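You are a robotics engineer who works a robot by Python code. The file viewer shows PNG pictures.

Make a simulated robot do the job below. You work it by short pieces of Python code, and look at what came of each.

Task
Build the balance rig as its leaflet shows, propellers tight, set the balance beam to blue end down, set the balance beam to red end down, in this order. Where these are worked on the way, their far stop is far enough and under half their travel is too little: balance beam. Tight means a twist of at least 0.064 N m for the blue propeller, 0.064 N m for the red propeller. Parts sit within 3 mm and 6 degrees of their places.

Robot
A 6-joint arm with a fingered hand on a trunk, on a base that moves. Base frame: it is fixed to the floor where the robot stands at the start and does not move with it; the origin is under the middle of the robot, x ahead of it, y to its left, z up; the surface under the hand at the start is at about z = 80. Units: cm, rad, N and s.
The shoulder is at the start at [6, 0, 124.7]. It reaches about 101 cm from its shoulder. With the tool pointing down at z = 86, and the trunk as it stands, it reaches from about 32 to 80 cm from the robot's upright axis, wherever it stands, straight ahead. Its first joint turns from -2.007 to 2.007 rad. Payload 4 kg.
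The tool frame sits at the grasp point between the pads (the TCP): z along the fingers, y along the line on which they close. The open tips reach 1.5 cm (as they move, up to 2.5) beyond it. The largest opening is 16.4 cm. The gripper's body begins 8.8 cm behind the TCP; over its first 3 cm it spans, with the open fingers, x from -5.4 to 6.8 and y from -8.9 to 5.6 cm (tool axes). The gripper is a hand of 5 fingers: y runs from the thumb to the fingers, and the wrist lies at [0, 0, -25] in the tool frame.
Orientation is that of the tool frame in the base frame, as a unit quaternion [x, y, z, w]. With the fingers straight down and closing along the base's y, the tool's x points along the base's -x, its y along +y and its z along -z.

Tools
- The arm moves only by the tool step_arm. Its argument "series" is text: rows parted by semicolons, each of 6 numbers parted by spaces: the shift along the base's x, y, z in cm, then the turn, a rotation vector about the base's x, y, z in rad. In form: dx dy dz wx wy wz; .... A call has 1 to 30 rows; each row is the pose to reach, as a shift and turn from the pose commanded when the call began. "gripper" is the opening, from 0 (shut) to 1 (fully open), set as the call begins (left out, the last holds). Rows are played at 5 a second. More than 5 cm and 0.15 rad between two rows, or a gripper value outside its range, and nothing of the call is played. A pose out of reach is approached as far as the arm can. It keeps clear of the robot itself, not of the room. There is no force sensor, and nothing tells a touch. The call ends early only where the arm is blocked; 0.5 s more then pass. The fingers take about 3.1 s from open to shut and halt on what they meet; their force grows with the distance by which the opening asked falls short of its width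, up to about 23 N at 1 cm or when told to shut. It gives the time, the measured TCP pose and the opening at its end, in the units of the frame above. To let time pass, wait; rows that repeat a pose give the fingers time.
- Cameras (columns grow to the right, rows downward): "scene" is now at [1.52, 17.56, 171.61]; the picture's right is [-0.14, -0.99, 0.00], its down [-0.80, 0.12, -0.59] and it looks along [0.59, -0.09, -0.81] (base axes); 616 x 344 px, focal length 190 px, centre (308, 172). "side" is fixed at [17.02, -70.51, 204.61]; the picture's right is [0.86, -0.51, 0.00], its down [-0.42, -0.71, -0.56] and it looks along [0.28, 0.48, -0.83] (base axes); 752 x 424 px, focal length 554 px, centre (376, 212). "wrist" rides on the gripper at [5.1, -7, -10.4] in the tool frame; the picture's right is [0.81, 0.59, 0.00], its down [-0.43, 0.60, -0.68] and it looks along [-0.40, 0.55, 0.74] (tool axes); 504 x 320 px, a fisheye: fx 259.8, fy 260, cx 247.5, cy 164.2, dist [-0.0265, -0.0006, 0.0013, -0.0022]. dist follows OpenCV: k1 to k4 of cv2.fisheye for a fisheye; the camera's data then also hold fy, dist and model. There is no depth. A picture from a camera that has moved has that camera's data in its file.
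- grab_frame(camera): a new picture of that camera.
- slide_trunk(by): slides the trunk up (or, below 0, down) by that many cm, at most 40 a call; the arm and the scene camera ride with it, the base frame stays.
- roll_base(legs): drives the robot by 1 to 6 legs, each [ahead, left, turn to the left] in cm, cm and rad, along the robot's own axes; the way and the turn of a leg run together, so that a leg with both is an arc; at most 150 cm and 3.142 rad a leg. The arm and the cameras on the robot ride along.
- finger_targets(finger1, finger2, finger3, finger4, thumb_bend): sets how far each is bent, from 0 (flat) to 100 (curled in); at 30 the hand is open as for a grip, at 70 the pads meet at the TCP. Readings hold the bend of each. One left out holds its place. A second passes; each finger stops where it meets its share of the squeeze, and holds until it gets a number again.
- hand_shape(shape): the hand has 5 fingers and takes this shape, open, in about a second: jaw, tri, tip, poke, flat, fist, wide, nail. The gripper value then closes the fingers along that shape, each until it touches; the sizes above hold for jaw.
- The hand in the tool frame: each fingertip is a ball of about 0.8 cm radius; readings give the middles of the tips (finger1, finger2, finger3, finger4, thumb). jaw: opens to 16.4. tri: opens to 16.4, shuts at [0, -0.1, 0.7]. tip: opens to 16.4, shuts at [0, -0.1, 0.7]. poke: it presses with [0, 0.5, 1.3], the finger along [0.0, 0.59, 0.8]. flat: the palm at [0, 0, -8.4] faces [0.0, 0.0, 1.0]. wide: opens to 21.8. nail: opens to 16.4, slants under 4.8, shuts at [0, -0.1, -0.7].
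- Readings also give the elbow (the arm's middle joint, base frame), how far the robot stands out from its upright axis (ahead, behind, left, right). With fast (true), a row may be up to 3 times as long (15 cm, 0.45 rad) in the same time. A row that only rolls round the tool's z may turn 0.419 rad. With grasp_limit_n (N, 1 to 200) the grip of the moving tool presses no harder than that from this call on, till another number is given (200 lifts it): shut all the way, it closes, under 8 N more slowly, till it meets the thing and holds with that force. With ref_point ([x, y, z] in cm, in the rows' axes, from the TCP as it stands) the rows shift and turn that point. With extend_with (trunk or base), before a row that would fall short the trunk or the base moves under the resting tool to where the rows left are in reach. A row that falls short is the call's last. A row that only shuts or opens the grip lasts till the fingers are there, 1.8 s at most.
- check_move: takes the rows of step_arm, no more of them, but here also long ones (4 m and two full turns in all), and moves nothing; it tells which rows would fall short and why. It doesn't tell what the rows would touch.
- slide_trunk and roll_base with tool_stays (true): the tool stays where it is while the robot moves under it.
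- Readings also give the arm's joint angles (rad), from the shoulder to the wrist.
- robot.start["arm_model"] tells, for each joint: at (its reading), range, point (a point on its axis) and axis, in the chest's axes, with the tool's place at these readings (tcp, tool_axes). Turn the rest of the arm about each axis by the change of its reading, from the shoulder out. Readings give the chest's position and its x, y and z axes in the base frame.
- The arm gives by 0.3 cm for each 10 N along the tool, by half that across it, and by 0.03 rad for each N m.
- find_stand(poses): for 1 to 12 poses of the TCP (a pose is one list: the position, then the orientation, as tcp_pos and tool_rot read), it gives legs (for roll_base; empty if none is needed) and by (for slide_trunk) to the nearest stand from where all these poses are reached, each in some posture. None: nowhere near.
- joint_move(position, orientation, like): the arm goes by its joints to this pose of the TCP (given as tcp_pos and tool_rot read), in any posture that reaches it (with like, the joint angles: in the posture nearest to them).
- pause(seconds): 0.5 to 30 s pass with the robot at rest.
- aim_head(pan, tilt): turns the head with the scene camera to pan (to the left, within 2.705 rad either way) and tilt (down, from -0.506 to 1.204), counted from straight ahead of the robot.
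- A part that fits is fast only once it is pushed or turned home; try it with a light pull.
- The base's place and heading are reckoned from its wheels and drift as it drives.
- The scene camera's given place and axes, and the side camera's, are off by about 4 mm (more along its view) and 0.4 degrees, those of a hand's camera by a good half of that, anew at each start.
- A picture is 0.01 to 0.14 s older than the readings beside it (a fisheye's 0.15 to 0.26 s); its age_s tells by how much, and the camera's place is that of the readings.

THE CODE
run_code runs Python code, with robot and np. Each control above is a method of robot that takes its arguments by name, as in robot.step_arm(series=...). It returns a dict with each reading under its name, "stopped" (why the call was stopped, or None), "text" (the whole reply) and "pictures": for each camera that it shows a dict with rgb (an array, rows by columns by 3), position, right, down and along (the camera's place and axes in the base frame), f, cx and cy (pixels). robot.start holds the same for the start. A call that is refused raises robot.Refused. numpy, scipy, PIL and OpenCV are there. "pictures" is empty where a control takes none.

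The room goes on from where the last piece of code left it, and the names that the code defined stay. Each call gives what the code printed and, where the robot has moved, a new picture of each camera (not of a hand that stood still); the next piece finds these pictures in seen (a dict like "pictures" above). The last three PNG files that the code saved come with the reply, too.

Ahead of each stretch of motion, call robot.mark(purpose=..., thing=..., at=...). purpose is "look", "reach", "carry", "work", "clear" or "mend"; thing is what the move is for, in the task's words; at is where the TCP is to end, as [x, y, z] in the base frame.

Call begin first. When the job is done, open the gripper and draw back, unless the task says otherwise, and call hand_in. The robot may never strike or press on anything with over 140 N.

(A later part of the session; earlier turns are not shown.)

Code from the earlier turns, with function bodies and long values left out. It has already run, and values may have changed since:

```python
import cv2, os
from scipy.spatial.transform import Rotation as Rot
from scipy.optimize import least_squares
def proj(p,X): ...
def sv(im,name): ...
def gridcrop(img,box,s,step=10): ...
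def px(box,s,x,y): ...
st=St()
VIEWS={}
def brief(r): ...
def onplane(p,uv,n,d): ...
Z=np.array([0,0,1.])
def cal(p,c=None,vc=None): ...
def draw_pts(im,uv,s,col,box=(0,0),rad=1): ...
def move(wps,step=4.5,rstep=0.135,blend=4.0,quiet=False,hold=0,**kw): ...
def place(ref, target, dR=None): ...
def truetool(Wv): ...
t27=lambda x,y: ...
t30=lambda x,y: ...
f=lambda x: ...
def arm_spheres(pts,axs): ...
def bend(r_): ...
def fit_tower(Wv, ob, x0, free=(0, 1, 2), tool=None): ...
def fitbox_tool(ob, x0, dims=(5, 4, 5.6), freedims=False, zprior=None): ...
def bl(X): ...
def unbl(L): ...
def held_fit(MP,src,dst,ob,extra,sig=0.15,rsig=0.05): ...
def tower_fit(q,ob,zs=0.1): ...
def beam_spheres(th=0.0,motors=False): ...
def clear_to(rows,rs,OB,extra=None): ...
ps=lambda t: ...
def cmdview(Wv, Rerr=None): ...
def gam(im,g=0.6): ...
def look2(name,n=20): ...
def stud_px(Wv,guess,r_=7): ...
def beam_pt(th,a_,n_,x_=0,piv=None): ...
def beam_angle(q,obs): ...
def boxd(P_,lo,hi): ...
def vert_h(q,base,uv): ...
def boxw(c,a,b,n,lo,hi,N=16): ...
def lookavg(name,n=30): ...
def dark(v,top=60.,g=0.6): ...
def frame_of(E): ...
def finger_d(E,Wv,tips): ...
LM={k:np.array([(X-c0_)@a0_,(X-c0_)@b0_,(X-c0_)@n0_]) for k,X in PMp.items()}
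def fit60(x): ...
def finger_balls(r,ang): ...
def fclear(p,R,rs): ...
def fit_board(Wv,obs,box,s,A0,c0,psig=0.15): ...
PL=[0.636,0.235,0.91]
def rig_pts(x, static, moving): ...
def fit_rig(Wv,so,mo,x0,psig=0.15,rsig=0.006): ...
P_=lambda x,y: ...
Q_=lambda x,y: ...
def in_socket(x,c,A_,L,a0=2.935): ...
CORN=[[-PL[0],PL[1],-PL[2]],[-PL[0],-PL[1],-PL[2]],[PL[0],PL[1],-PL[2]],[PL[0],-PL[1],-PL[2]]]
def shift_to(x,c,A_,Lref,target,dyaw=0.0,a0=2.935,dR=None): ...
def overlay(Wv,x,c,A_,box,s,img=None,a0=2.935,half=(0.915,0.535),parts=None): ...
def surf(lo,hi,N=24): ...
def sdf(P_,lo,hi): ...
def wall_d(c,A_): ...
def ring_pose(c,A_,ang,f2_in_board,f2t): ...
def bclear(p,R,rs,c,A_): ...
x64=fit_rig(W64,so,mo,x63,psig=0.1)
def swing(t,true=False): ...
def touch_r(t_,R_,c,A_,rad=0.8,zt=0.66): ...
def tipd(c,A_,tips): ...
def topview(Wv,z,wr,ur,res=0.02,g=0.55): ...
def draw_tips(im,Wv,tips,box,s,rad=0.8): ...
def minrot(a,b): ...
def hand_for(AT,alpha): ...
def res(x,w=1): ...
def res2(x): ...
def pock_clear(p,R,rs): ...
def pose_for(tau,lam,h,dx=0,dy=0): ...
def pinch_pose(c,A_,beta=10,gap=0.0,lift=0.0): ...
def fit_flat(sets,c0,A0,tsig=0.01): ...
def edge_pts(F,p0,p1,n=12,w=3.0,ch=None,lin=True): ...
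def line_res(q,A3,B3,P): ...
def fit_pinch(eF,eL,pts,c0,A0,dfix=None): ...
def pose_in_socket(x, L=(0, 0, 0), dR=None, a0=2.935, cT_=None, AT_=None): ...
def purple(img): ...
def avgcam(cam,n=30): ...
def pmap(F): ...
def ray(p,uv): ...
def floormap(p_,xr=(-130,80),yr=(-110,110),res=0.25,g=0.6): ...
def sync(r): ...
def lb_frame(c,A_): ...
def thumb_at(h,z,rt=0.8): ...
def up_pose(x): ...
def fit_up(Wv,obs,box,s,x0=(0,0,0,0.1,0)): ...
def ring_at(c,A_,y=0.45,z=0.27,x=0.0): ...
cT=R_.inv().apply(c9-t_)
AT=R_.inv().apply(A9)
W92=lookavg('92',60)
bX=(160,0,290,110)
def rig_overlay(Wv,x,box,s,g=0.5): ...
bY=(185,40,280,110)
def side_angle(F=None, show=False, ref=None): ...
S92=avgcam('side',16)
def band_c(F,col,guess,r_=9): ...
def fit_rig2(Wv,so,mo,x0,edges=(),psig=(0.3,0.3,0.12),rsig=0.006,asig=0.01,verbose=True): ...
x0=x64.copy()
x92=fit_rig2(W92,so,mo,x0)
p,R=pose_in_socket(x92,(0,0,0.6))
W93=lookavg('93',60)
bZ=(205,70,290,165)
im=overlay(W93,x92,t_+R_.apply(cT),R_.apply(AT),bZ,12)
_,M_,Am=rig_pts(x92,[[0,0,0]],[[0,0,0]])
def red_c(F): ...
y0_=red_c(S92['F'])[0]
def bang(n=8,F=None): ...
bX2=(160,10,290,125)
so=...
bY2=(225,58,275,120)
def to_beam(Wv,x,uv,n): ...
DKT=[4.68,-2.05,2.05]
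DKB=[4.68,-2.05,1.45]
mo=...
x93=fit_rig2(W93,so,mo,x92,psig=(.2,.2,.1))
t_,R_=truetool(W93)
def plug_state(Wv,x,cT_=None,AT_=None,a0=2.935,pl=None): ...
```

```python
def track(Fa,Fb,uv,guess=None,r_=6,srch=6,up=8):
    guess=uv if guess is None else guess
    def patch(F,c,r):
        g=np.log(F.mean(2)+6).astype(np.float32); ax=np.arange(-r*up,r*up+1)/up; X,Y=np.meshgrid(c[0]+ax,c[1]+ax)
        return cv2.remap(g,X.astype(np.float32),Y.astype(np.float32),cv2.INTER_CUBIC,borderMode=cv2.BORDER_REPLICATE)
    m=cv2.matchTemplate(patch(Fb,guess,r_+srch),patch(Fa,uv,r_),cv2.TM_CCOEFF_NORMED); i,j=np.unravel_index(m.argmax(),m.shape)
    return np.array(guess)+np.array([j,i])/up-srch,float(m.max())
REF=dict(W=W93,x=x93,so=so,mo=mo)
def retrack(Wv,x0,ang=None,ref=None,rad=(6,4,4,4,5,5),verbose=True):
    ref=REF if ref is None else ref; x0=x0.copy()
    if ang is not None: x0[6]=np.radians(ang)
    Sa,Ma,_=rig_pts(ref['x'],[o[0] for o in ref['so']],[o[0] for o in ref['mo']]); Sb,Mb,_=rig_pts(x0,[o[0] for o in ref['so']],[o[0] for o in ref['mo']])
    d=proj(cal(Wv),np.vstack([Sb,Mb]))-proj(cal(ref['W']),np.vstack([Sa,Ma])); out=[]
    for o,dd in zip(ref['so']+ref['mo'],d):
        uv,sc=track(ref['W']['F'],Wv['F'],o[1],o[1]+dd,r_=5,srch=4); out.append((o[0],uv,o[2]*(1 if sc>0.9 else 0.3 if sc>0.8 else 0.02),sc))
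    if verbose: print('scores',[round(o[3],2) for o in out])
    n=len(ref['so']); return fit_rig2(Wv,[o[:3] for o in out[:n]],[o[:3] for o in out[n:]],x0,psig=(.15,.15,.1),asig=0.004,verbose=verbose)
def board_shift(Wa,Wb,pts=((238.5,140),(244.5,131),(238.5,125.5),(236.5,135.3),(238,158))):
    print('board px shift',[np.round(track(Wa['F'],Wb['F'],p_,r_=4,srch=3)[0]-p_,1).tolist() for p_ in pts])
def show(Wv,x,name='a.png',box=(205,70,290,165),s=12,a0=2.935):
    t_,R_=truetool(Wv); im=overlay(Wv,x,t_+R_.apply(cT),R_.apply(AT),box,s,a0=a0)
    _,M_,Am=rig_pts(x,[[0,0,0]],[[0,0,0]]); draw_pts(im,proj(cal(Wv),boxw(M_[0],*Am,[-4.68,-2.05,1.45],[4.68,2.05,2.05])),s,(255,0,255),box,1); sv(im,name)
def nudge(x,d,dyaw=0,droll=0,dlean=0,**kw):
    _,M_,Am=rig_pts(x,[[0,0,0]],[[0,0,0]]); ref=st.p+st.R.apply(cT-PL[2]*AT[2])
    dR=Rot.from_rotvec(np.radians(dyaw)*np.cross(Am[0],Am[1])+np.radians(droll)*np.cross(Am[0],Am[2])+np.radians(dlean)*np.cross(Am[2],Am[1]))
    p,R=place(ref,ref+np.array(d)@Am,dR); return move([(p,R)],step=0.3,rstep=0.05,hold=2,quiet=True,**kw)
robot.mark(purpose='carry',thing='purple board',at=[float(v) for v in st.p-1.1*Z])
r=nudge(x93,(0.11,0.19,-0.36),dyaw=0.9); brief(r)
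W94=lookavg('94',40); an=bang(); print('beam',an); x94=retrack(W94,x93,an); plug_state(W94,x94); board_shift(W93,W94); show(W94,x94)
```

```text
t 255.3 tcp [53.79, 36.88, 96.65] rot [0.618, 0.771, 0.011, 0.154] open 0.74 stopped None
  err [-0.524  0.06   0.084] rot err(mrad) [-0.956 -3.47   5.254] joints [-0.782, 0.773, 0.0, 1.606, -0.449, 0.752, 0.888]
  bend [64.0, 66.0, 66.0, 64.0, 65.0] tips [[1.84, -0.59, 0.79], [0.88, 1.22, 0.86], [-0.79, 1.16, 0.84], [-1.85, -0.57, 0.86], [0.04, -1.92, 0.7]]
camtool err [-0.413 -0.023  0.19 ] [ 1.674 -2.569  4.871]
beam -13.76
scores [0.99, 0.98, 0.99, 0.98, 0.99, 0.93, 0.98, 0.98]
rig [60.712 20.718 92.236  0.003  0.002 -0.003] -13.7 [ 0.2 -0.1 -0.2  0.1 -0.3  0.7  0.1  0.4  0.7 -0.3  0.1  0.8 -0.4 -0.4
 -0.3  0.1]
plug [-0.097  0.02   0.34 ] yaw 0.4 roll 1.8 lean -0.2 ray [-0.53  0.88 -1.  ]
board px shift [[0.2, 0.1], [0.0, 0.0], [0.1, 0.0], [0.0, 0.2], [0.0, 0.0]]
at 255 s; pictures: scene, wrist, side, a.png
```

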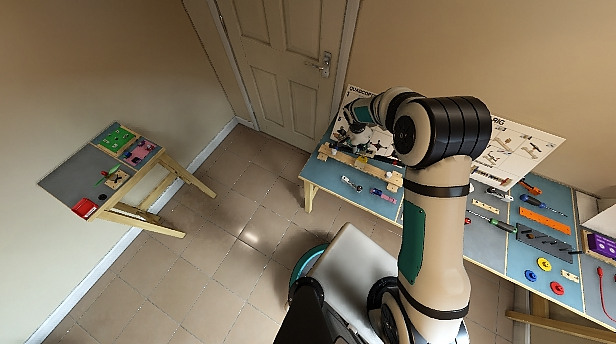

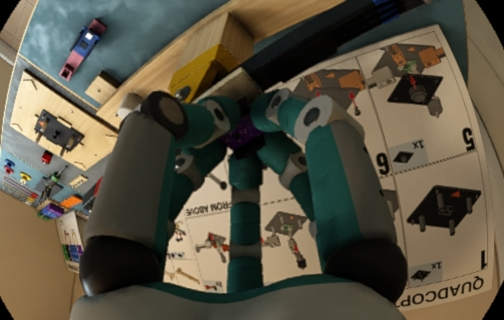

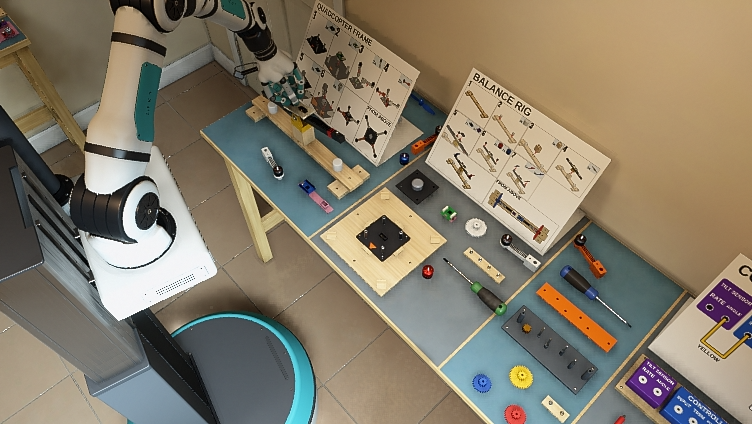

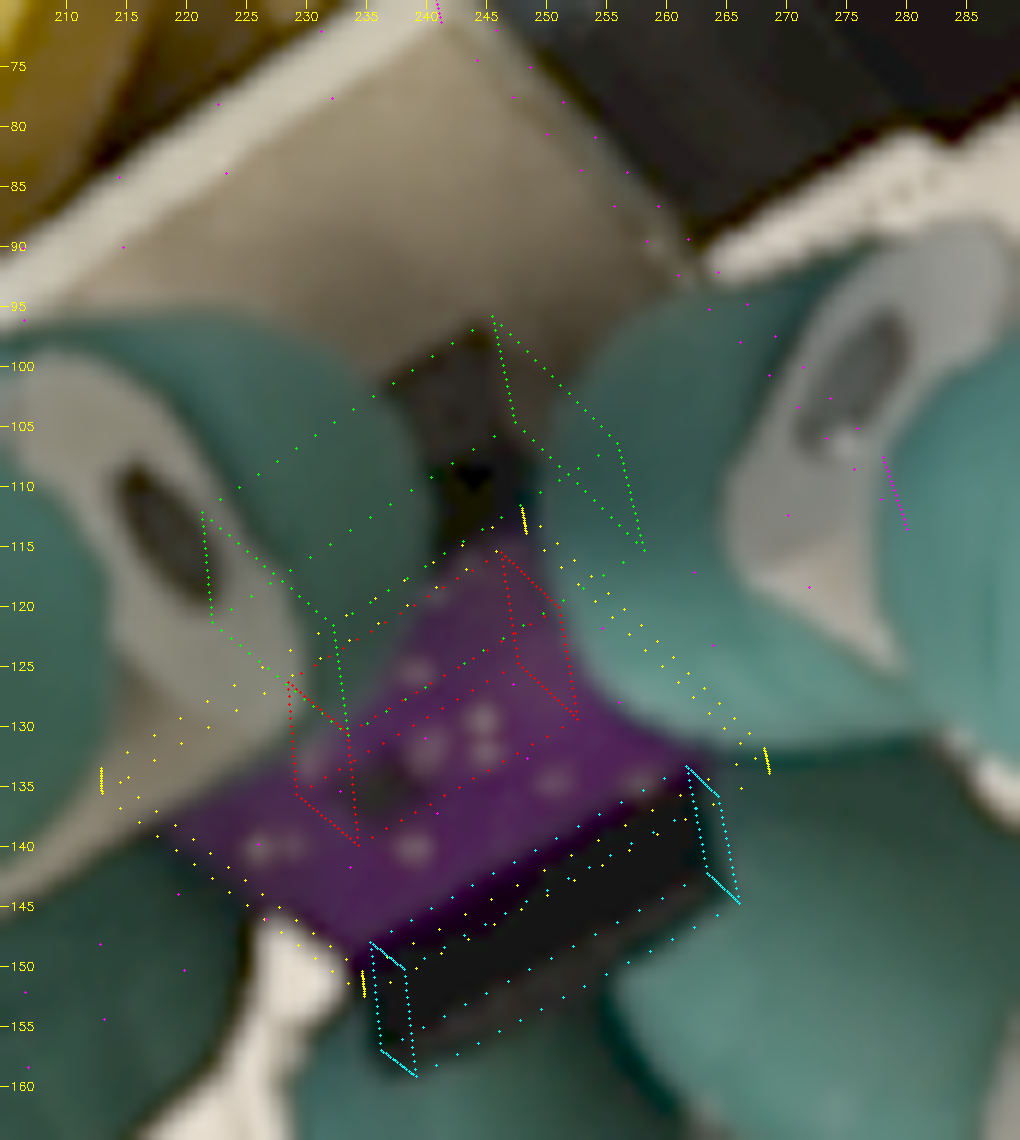

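```python
DZ=0.32
def plug_true(Wv,x,a0=2.935):
    t_,R_=truetool(Wv); c=t_+R_.apply(cT); A_=R_.apply(AT); _,M_,Am=rig_pts(x,[[0,0,0]],[[a0,0,2.88]])
    b=c-PL[2]*A_[2]; d=(b-cal(Wv)['position']); d=d@Am.T/-(d@Am[2]); L=(b-M_[0])@Am.T+DZ*d; M=A_@Am.T
    ang=np.degrees([np.arctan2(M[0,1],M[0,0]),M[0,2],-M[1,2]]); print('PLUG',L.round(3),'yaw,roll,lean',ang.round(1)); return L,ang
L,ang=plug_true(W94,x94)
# check the signs of nudge's turns
_,M_,Am=rig_pts(x94,[[0,0,0]],[[0,0,0]])
for nm,w in [('yaw',np.cross(Am[0],Am[1])),('roll',np.cross(Am[0],Am[2])),('lean',np.cross(Am[2],Am[1]))]:
    M=Rot.from_rotvec(w*0.1).apply(Am)@Am.T; print(nm,np.degrees([np.arctan2(M[0,1],M[0,0]),M[0,2],-M[1,2]]).round(1))
ref=st.p+st.R.apply(cT-PL[2]*AT[2]); dR=Rot.from_rotvec(np.radians(-ang[1])*np.cross(Am[0],Am[2]))
p1,R1=place(ref,ref+np.array([0.03,-0.03,0.2])@Am); p2,R2=place(ref,ref+np.array([-L[0],-L[1],0.18])@Am,dR)
r=move([(p1,R1),(p2,R2)],step=0.2,rstep=0.05,blend=0,hold=2)
W95=lookavg('95',40); an=bang(); print('beam',an); x95=retrack(W95,x94,an); plug_true(W95,x95); board_shift(W93,W95); show(W95,x95)
```

```text
PLUG [-0.25  0.28  0.02] yaw,roll,lean [ 0.4  1.8 -0.2]
yaw [ 5.7  0.  -0. ]
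roll [ 0.   5.7 -0. ]
lean [0.  0.  5.7]
t 256.7 tcp [53.46, 37.14, 96.66] rot [0.616, 0.771, 0.0, 0.162] open 0.74 stopped None
  err [-0.51   0.042 -0.01 ] rot err(mrad) [2.127 4.338 4.719] joints [-0.799, 0.784, 0.0, 1.588, -0.466, 0.787, 0.906]
  bend [64.0, 66.0, 66.0, 64.0, 65.0] tips [[1.84, -0.59, 0.79], [0.88, 1.22, 0.86], [-0.79, 1.16, 0.84], [-1.85, -0.57, 0.86], [0.04, -1.92, 0.7]]
camtool err [-0.336 -0.075  0.095] [3.852 2.906 3.777]
beam -13.79
scores [0.99, 0.99, 0.98, 0.98, 0.98, 0.96, 0.99, 0.99]
rig [60.755 20.704 92.228 -0.001  0.003 -0.002] -13.8 [ 0.3 -0.1  0.1 -0.2 -0.1  0.5  0.1  0.3  0.7 -0.5 -1.2  1.2 -0.2 -0.3
 -0.   0.2]
PLUG [-0.006 -0.051  0.224] yaw,roll,lean [ 0.5  0.4 -0. ]
board px shift [[0.0, 0.0], [0.0, 0.0], [-0.1, 0.0], [0.0, -0.1], [0.0, 0.0]]
at 257 s; pictures: scene, wrist, side, a.png
```

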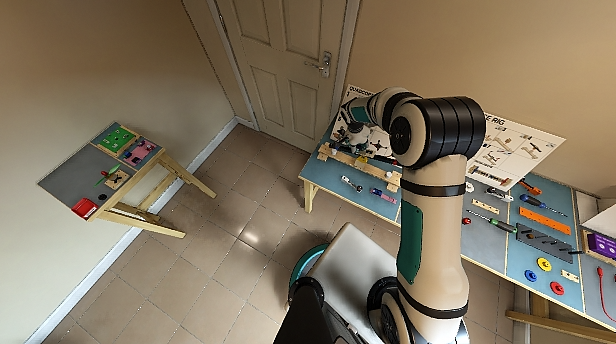

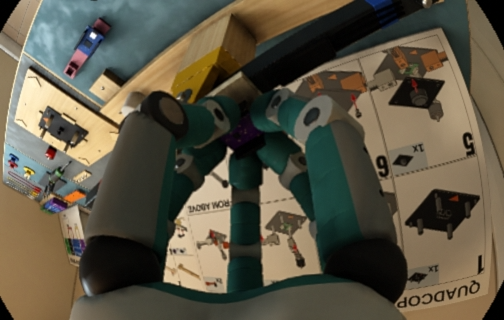

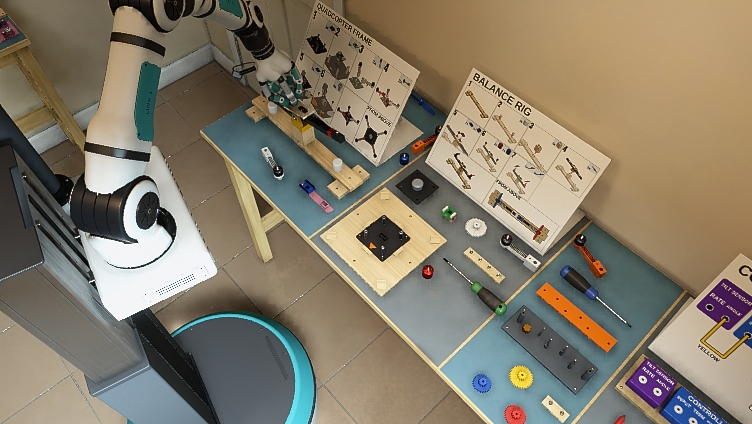

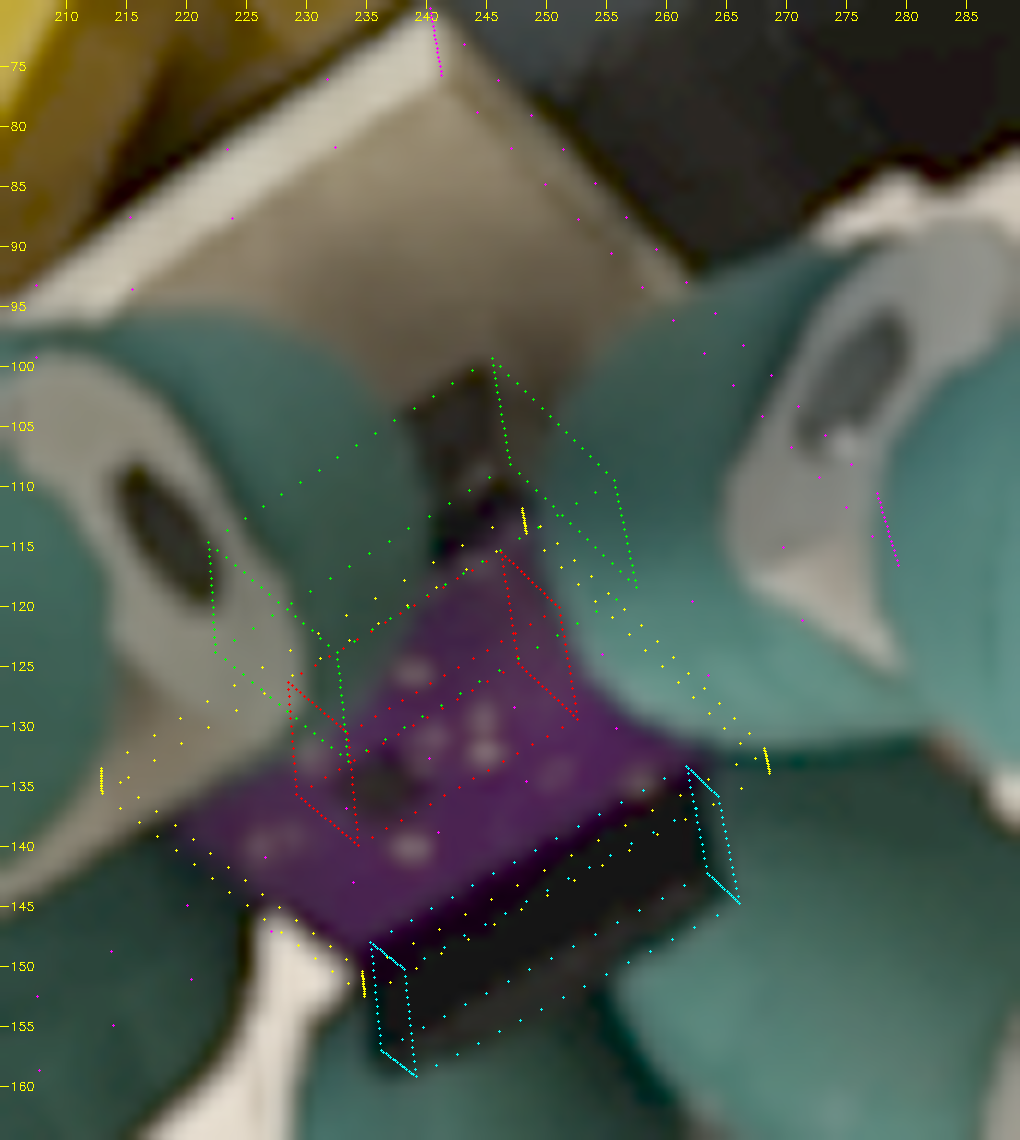

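```python
r=nudge(x95,(-0.02,0.04,-0.34)); brief(r)
W96=lookavg('96',40); an=bang(); print('beam',an); x96=retrack(W96,x95,an); plug_true(W96,x96); board_shift(W93,W96); show(W96,x96)
```

```text
t 258.0 tcp [53.62, 37.06, 96.51] rot [0.616, 0.771, 0.0, 0.162] open 0.83 stopped None
  err [-0.409  0.052  0.166] rot err(mrad) [2.127 4.338 4.719] joints [-0.798, 0.789, 0.0, 1.59, -0.469, 0.78, 0.908]
  bend [64.0, 67.0, 66.0, 64.0, 65.0] tips [[1.84, -0.59, 0.79], [0.83, 1.1, 0.7], [-0.88, 1.11, 0.79], [-1.81, -0.63, 0.85], [-0.08, -2.08, 0.89]]
camtool err [-0.511  0.143  0.075] [3.895 3.437 3.487]
beam -16.72
scores [0.99, 0.99, 0.98, 0.99, 0.98, 0.95, 0.98, 0.99]
rig [60.678 20.641 92.211  0.001  0.004 -0.002] -16.7 [ 0.4 -0.1  0.1  0.2 -0.1  0.8  0.1  0.5  0.8 -0.5 -0.2  0.9 -0.3 -0.3
 -0.1  0.1]
PLUG [-0.105  0.055  0.064] yaw,roll,lean [ 0.5  3.2 -0.1]
board px shift [[-2.1, -1.4], [-2.0, -1.4], [-2.1, -1.4], [-1.8, -1.6], [-3.0, -1.2]]
at 258 s; pictures: scene, wrist, side, a.png
```

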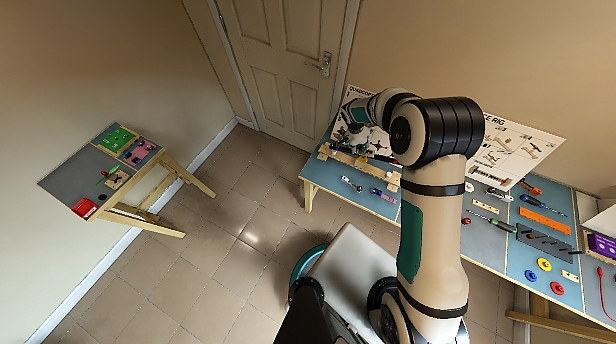

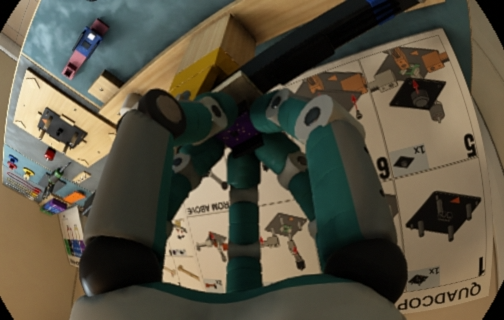

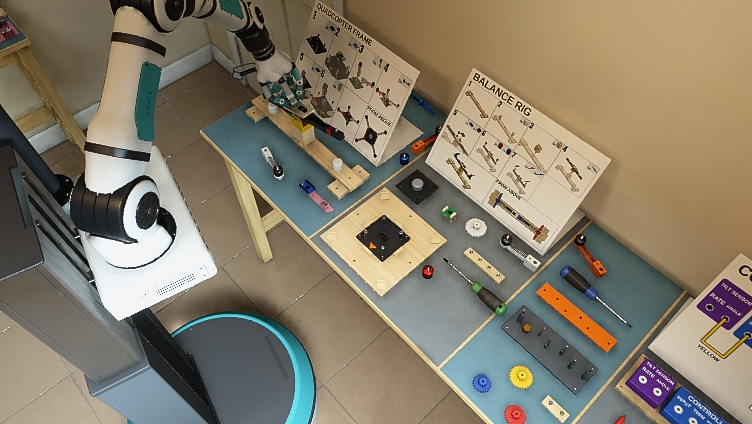

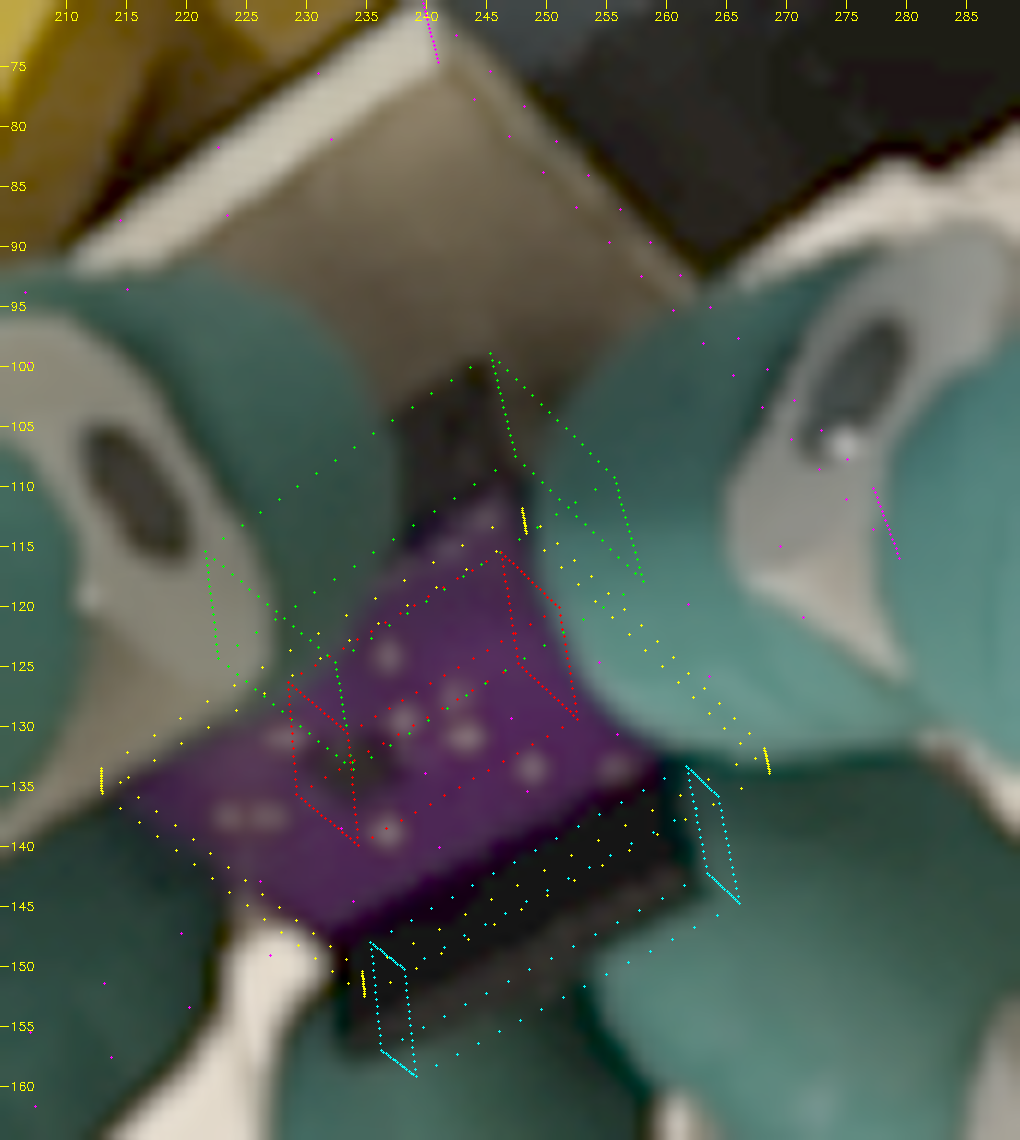

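```python
bZ=(205,70,290,165)
o96=[(LM['chip'],(356,772),0.7),(LM['d1'],(388,654),1),(LM['d6'],(455,692),0.8),(LM['d2'],(466,736),1),(LM['d3'],(532,767),1),(LM['d9'],(617,768),0.8),(LM['d4'],(388,833),1),(LM['d7'],(230,818),0.8),(LM['d8'],(268,818),0.8),(LM['d5'],(283,738),0.7),([1.19,-.98,-.16],(500,478),0.6),([-.92,.85,.67],(350,1055),0.7),([.92,.95,.67],(705,902),0.7)]
t_,R_=truetool(W96); cN,AN=fit_board(W96,o96,bZ,12,R_.apply(AT),t_+R_.apply(cT),psig=0.1)
cT0,AT0=cT.copy(),AT.copy(); cT=R_.inv().apply(cN-t_); AT=R_.inv().apply(AN); print(cT-cT0); plug_true(W96,x96); show(W96,x96)
sv(gridcrop(np.clip((np.maximum(W96['F']-1,0)/60)**0.55*255,0,255).astype(np.uint8),(228,92,262,130),26,5),'b.png')
```

```text
board [-0.153 -0.059 -0.008  0.039 -0.089  0.008] [-0.1 -0.4 -0.1 -0.2  0.1  0.3 -0.2  0.3 -0.2  0.1 -0.1  0.1 -0.1 -0.1
 -0.   0.1  0.2  0.   0.4 -0.5  0.1  0.1  0.8 -0.   0.1 -0.1]
[-0.026 -0.161 -0.019]
PLUG [-0.111 -0.024  0.054] yaw,roll,lean [ 1.3  4.4 -5.4]
at 258 s; pictures: a.png, b.png
```

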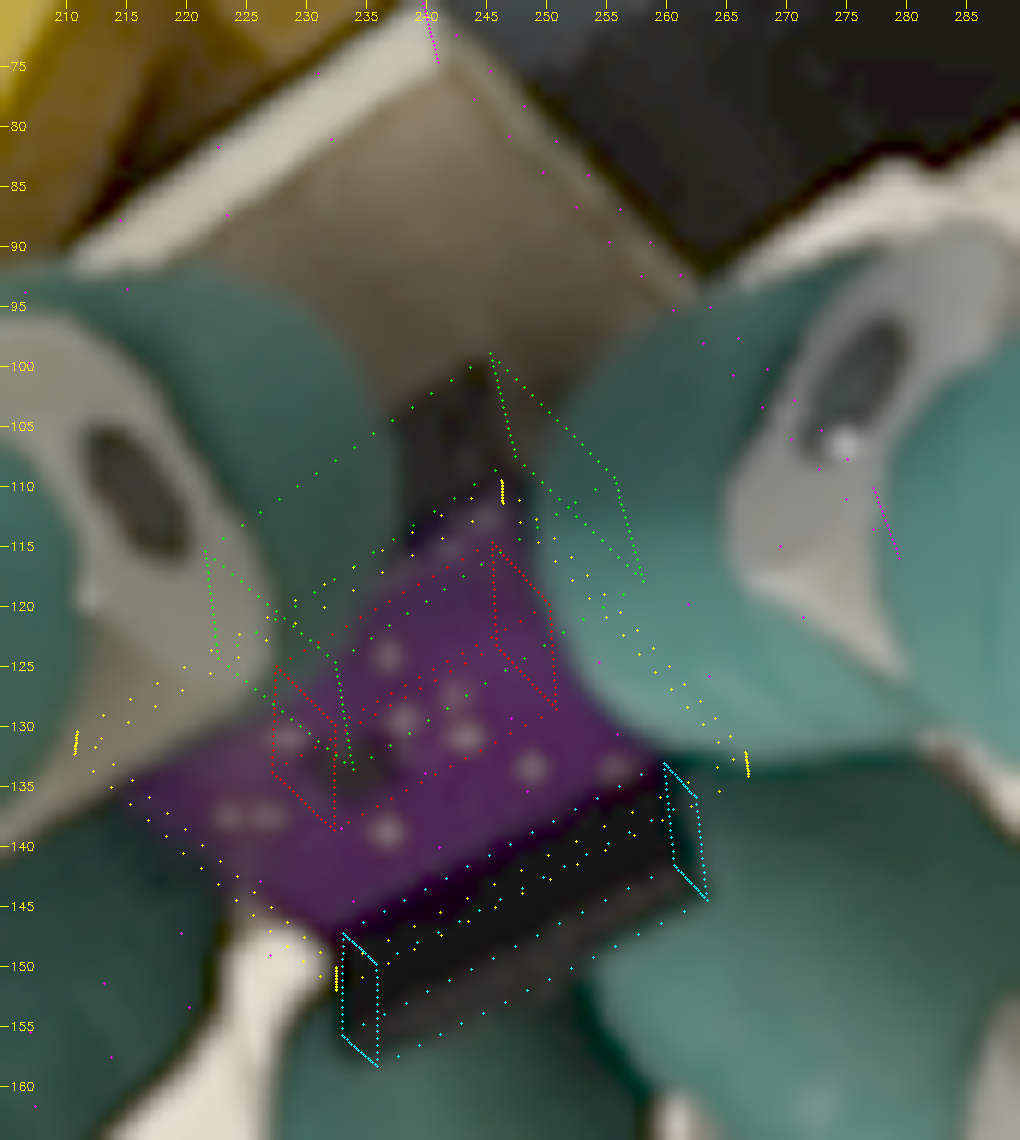

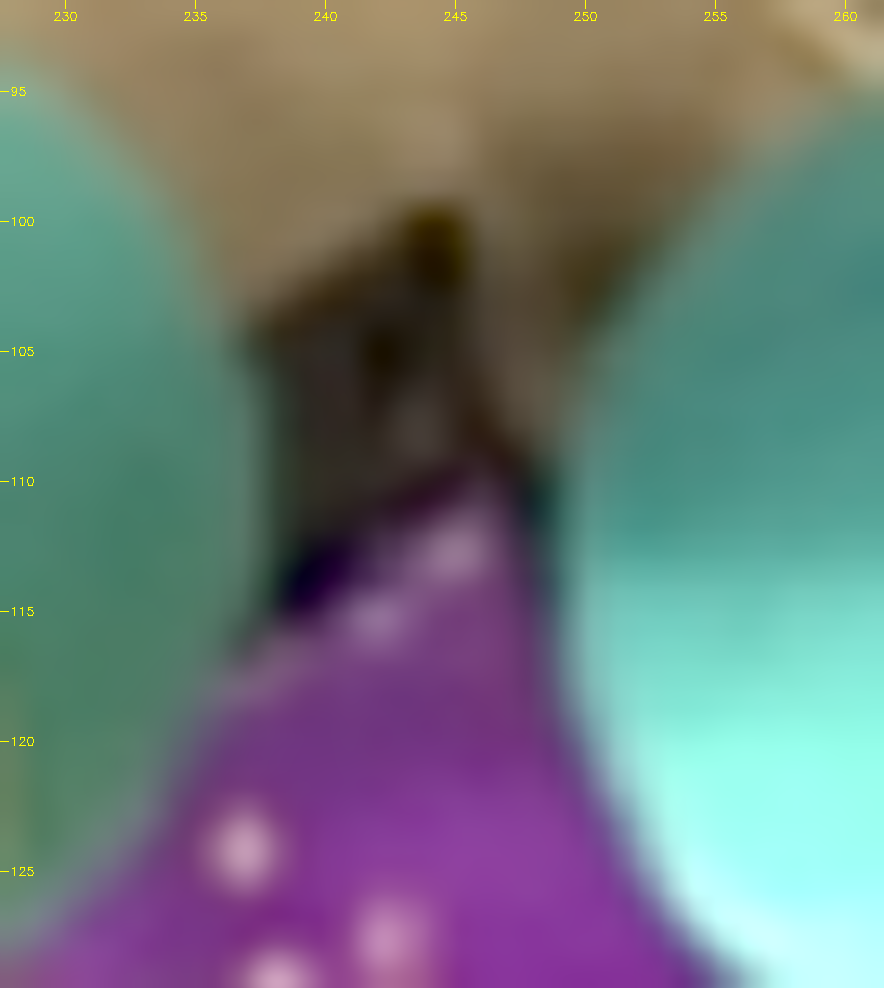

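```python
DZ=0.36
def goto_plug(Wv,x,target,angs,via=None,a0=2.935,step=0.3,**kw):
    L,ang=plug_true(Wv,x,a0); _,M_,Am=rig_pts(x,[[0,0,0]],[[0,0,0]]); d=np.radians(np.array(angs)-ang)
    ref=st.p+st.R.apply(cT-PL[2]*AT[2]); ref=ref+DZ*1.43*(ref-cal(Wv)['position'])/np.linalg.norm(ref-cal(Wv)['position'])*PLUGDEEP
    dR=Rot.from_rotvec(d[0]*np.cross(Am[0],Am[1])+d[1]*np.cross(Am[0],Am[2])+d[2]*np.cross(Am[2],Am[1]))
    wps=[place(ref,ref+np.array(via)@Am)] if via is not None else []
    wps.append(place(ref,ref+(np.array(target)-L)@Am,dR)); return move(wps,step=step,rstep=0.06,blend=0,hold=2,quiet=True,**kw)
PLUGDEEP=0.3
r=goto_plug(W96,x96,(0.08,-0.1,0.33),(0,6,7),via=(0.02,-0.02,0.3)); brief(r)
W97=lookavg('97',40); an=bang(); print('beam',an); x97=retrack(W97,x96,an); plug_true(W97,x97); board_shift(W96,W97,pts=((237,139),(243.5,130),(237,124),(224,138),(234,157))); show(W97,x97)
```

```text
PLUG [-0.129  0.008  0.014] yaw,roll,lean [ 1.3  4.4 -5.4]
t 259.7 tcp [53.87, 37.33, 96.61] rot [0.627, 0.771, -0.075, 0.085] open 0.72 stopped None
  err [-0.432  0.033  0.069] rot err(mrad) [3.528 1.604 3.371] joints [-0.744, 0.881, 0.0, 1.388, -0.227, 1.007, 0.667]
  bend [64.0, 66.0, 66.0, 64.0, 64.0] tips [[1.84, -0.59, 0.79], [0.87, 1.15, 0.78], [-0.76, 1.18, 0.81], [-1.8, -0.57, 0.81], [-0.07, -1.88, 0.64]]
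camtool err [-0.436 -0.002  0.131] [4.189 2.229 3.218]
beam -15.37
scores [0.95, 0.93, 0.95, 0.54, 0.91, 0.9, 0.93, 0.82]
rig [60.782 20.707 92.247 -0.007  0.013  0.   ] -15.4 [ 0.6  0.1  0.3  0.5  1.1 -0.   0.   0.  -2.   3.9 -0.8 -2.6  1.  -0.8
  0.4  0.3]
PLUG [ 0.109 -0.293  0.238] yaw,roll,lean [1.3 4.8 6.4]
board px shift [[2.8, 1.4], [1.9, 1.4], [3.0, 2.0], [2.8, 2.6], [3.0, 1.6]]
at 260 s; pictures: scene, wrist, side, a.png
```

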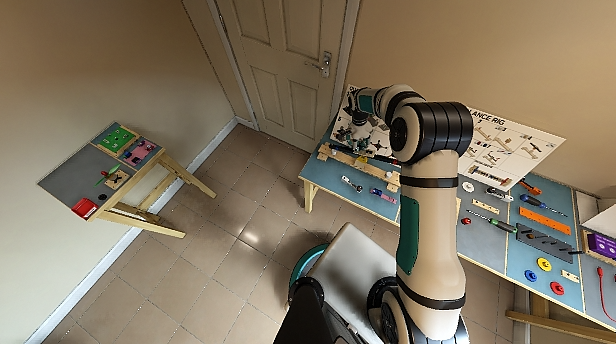

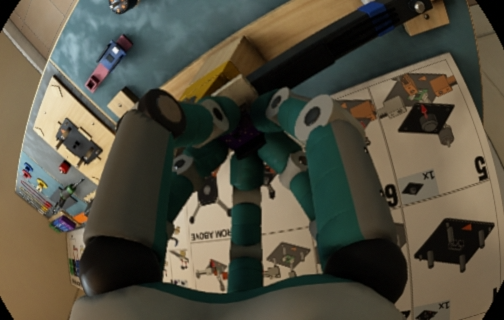

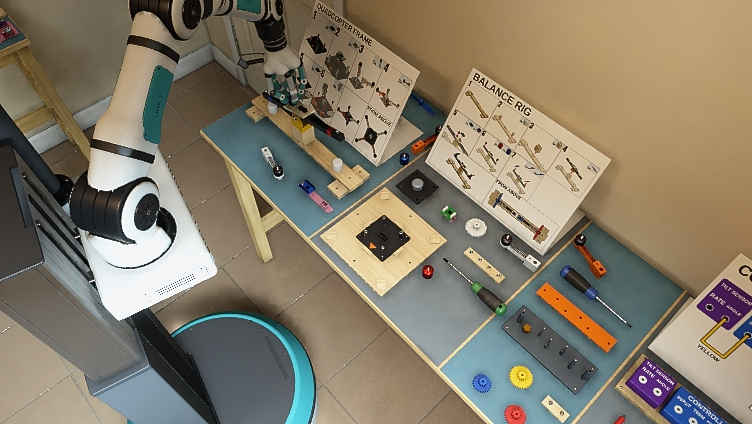

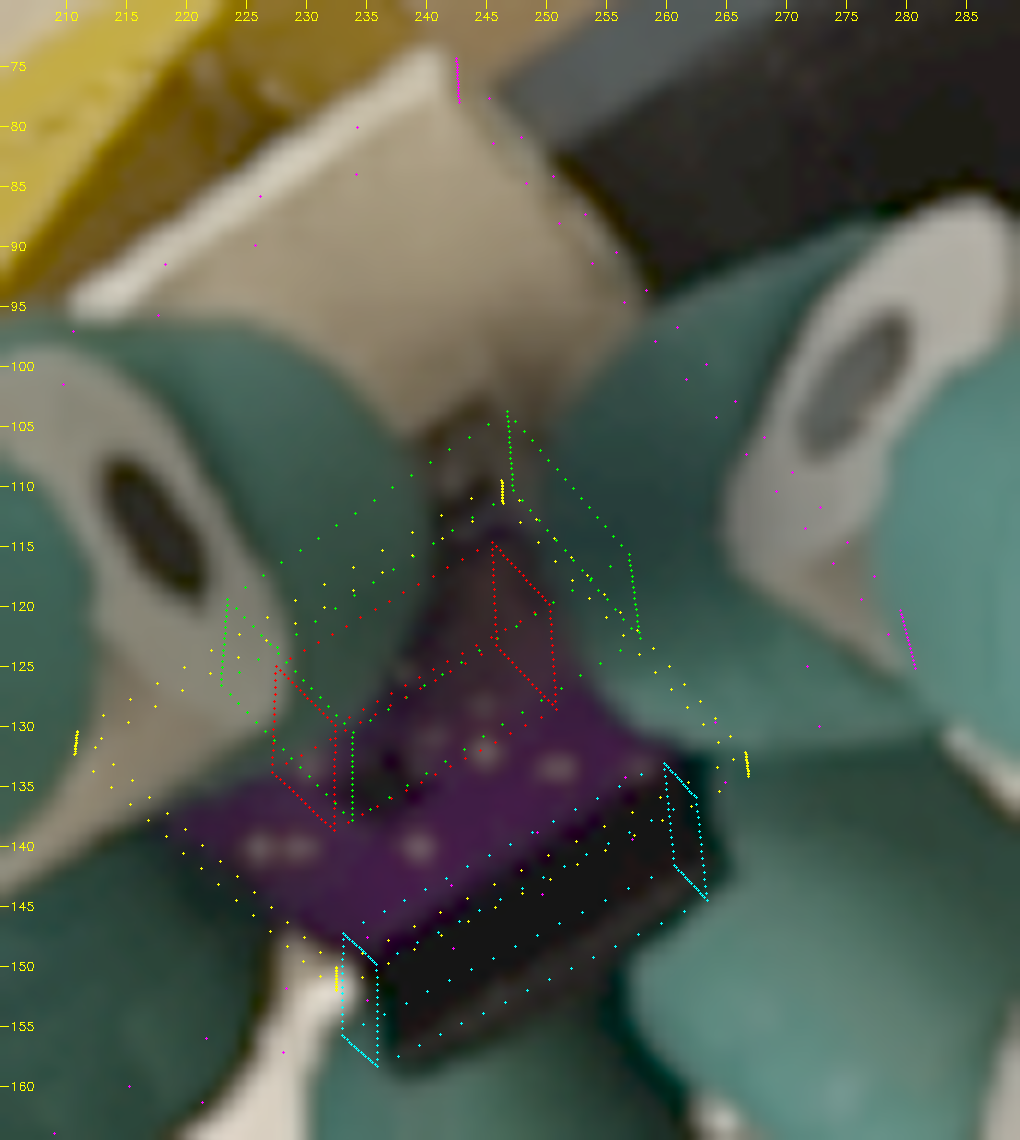

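```python
W97=lookavg('97',100)
im=np.clip((np.maximum(W97['F']-1,0)/70)**0.55*255,0,255).astype(np.uint8)
bB=(215,95,275,165); sv(gridcrop(im,bB,16,5),'a.png')
sv(rig_overlay(W97,x97,(160,20,290,125),10),'b.png')
```

```text
camtool err [-0.436 -0.002  0.131] [4.189 2.229 3.218]
at 260 s; pictures: a.png, b.png
```

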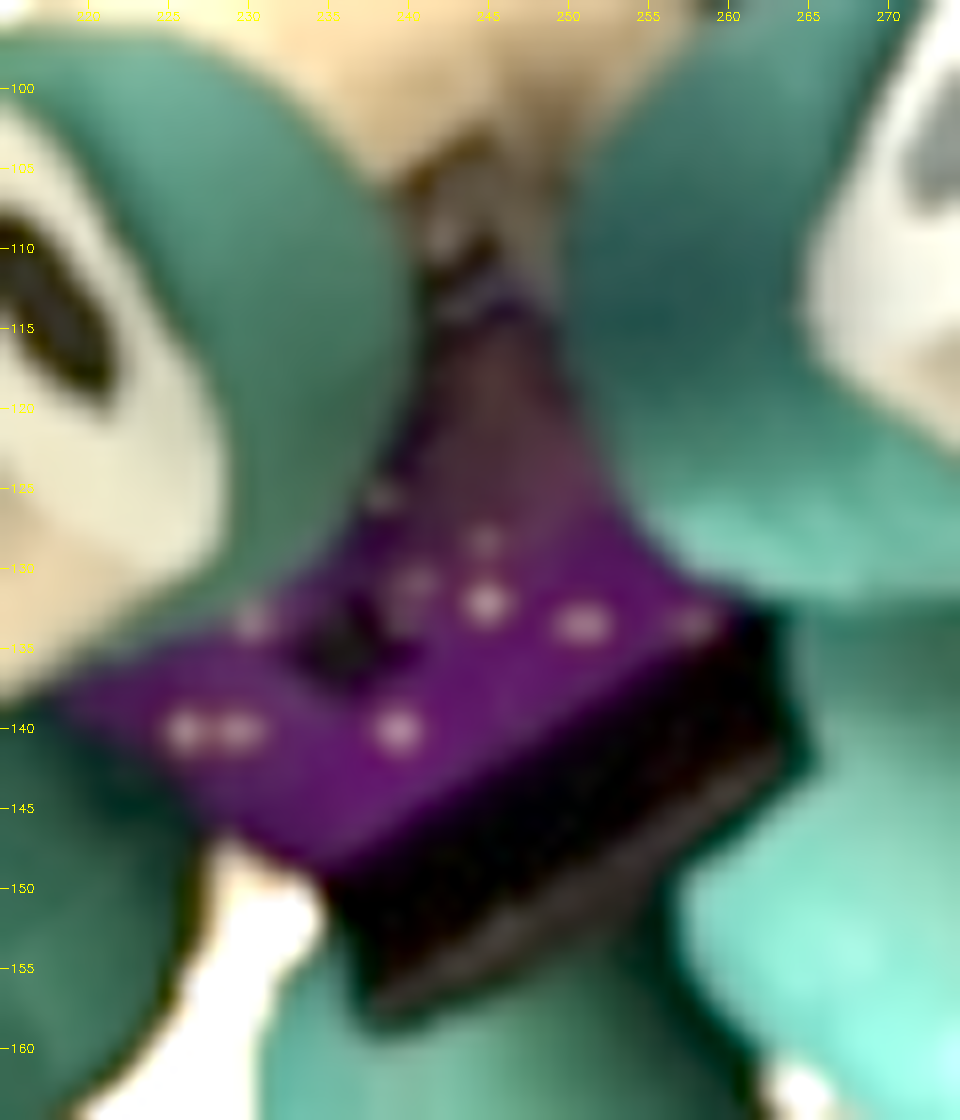

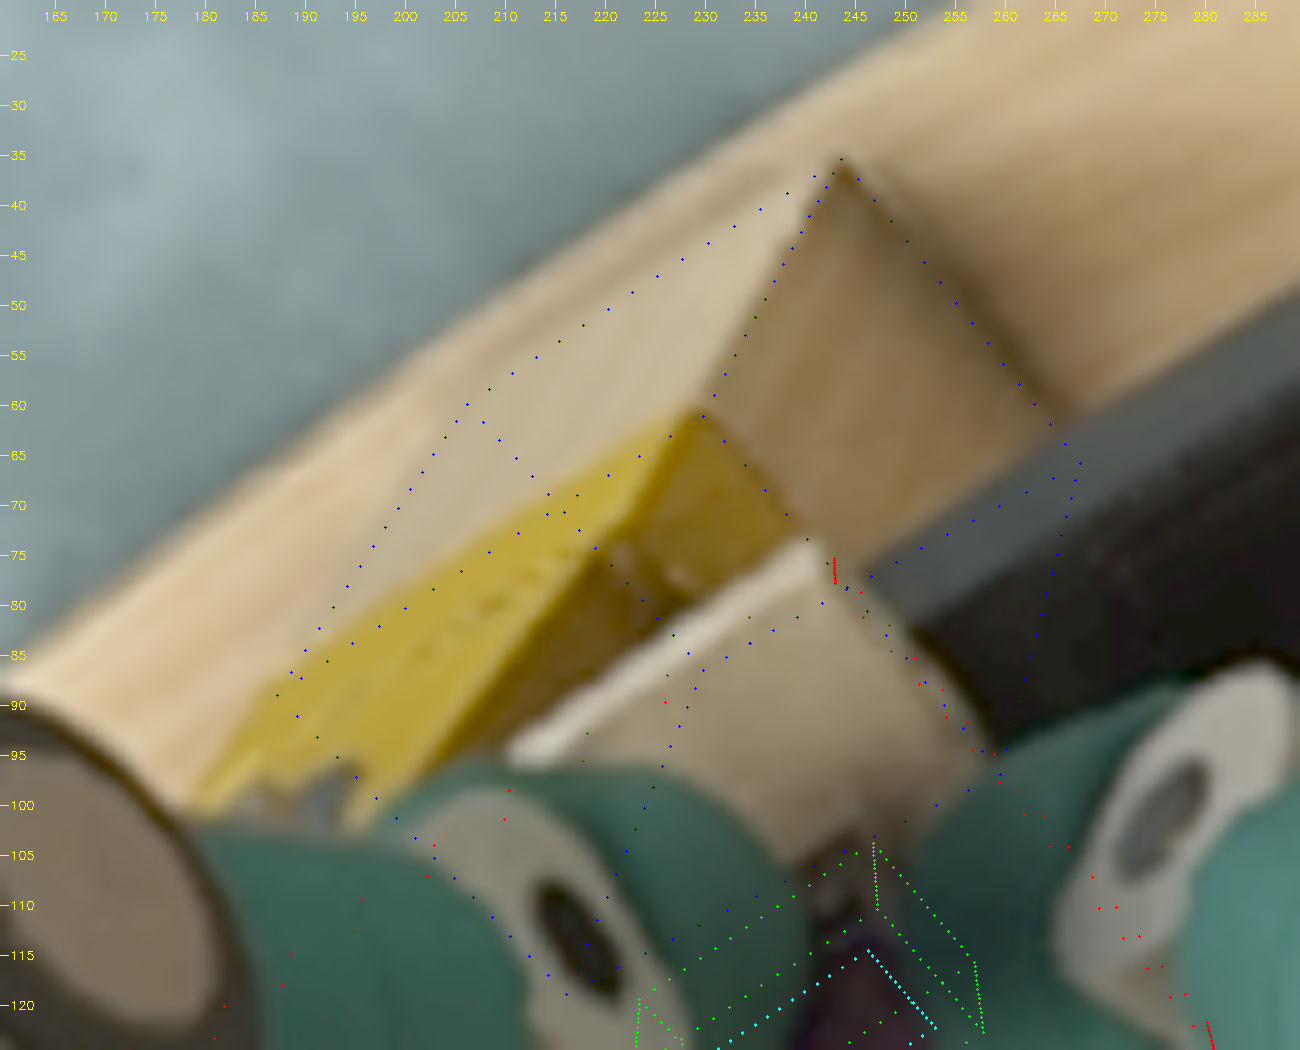

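```python
bX3=(160,20,290,125)
so=[([2.5,-2,-9.8],px(bX3,10,840,160),0.4),([2.5,-2,-4.2],px(bX3,10,698,408),0.5)]
mo=[([3.85,-.535,2.05],px(bB,16,490,118),1),(DKT,px(bX3,10,828,580),0.7),(DKB,px(bX3,10,820,532),0.6)]
x97=fit_rig2(W97,so,mo,x97*[1,1,1,0,0,0,1],psig=(.15,.15,.06),asig=0.004)
REF=dict(W=W97,x=x97,so=so,mo=mo)
o97=[(LM['chip'],(345,650),0.8),(LM['d1'],(380,495),1),(LM['d6'],(485,541),1),(LM['d2'],(486,602),1),(LM['d3'],(583,624),1),(LM['d9'],(692,625),1),(LM['d4'],(397,731),1),(LM['d7'],(185,733),1),(LM['d8'],(240,731),1),(LM['d5'],(252,624),0.7),([1.19,-.98,-.16],(503,262),0.6),([-.92,.85,.67],(385,1035),0.7),([.92,.95,.67],(820,772),0.7)]
t_,R_=truetool(W97); cN,AN=fit_board(W97,o97,bB,16,R_.apply(AT0),t_+R_.apply(cT0),psig=0.06)
cT=R_.inv().apply(cN-t_); AT=R_.inv().apply(AN); print(cT-cT0,np.degrees(Rot.from_matrix(AT.T@AT0).as_rotvec()).round(1)); L,ang=plug_true(W97,x97); show(W97,x97)
_,M_,Am=rig_pts(x97,[[0,0,0]],[[2.935,0,2.88]]); print(L+(np.array(CORN)+[0,0,PL[2]])@AN@Am.T)
```

```text
rig [60.671 20.695 92.232 -0.002  0.    -0.001] -15.4 [ 0.2 -0.1  0.1  0.   0.3  0.5 -0.6 -0.8 -0.1  0.1]
board [-0.012 -0.003 -0.004 -0.029 -0.042  0.06 ] [ 0.  -0.1 -0.1 -0.  -0.7  0.3  0.1 -0.1 -0.4  0.4 -0.1 -0.2 -0.1  0.1
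  0.1  0.2  0.1 -0.1  0.2 -0.6  0.3 -0.3  0.4 -0.2  0.4  0.4]
[-0.    -0.012  0.004] [-2.8 -2.2 -2.9]
PLUG [ 0.088 -0.048  0.233] yaw,roll,lean [-2.8  1.4  9.6]
[[-0.535  0.214  0.178]
 [-0.559 -0.248  0.257]
 [ 0.735  0.153  0.209]
 [ 0.711 -0.309  0.288]]
at 260 s; pictures: a.png
```

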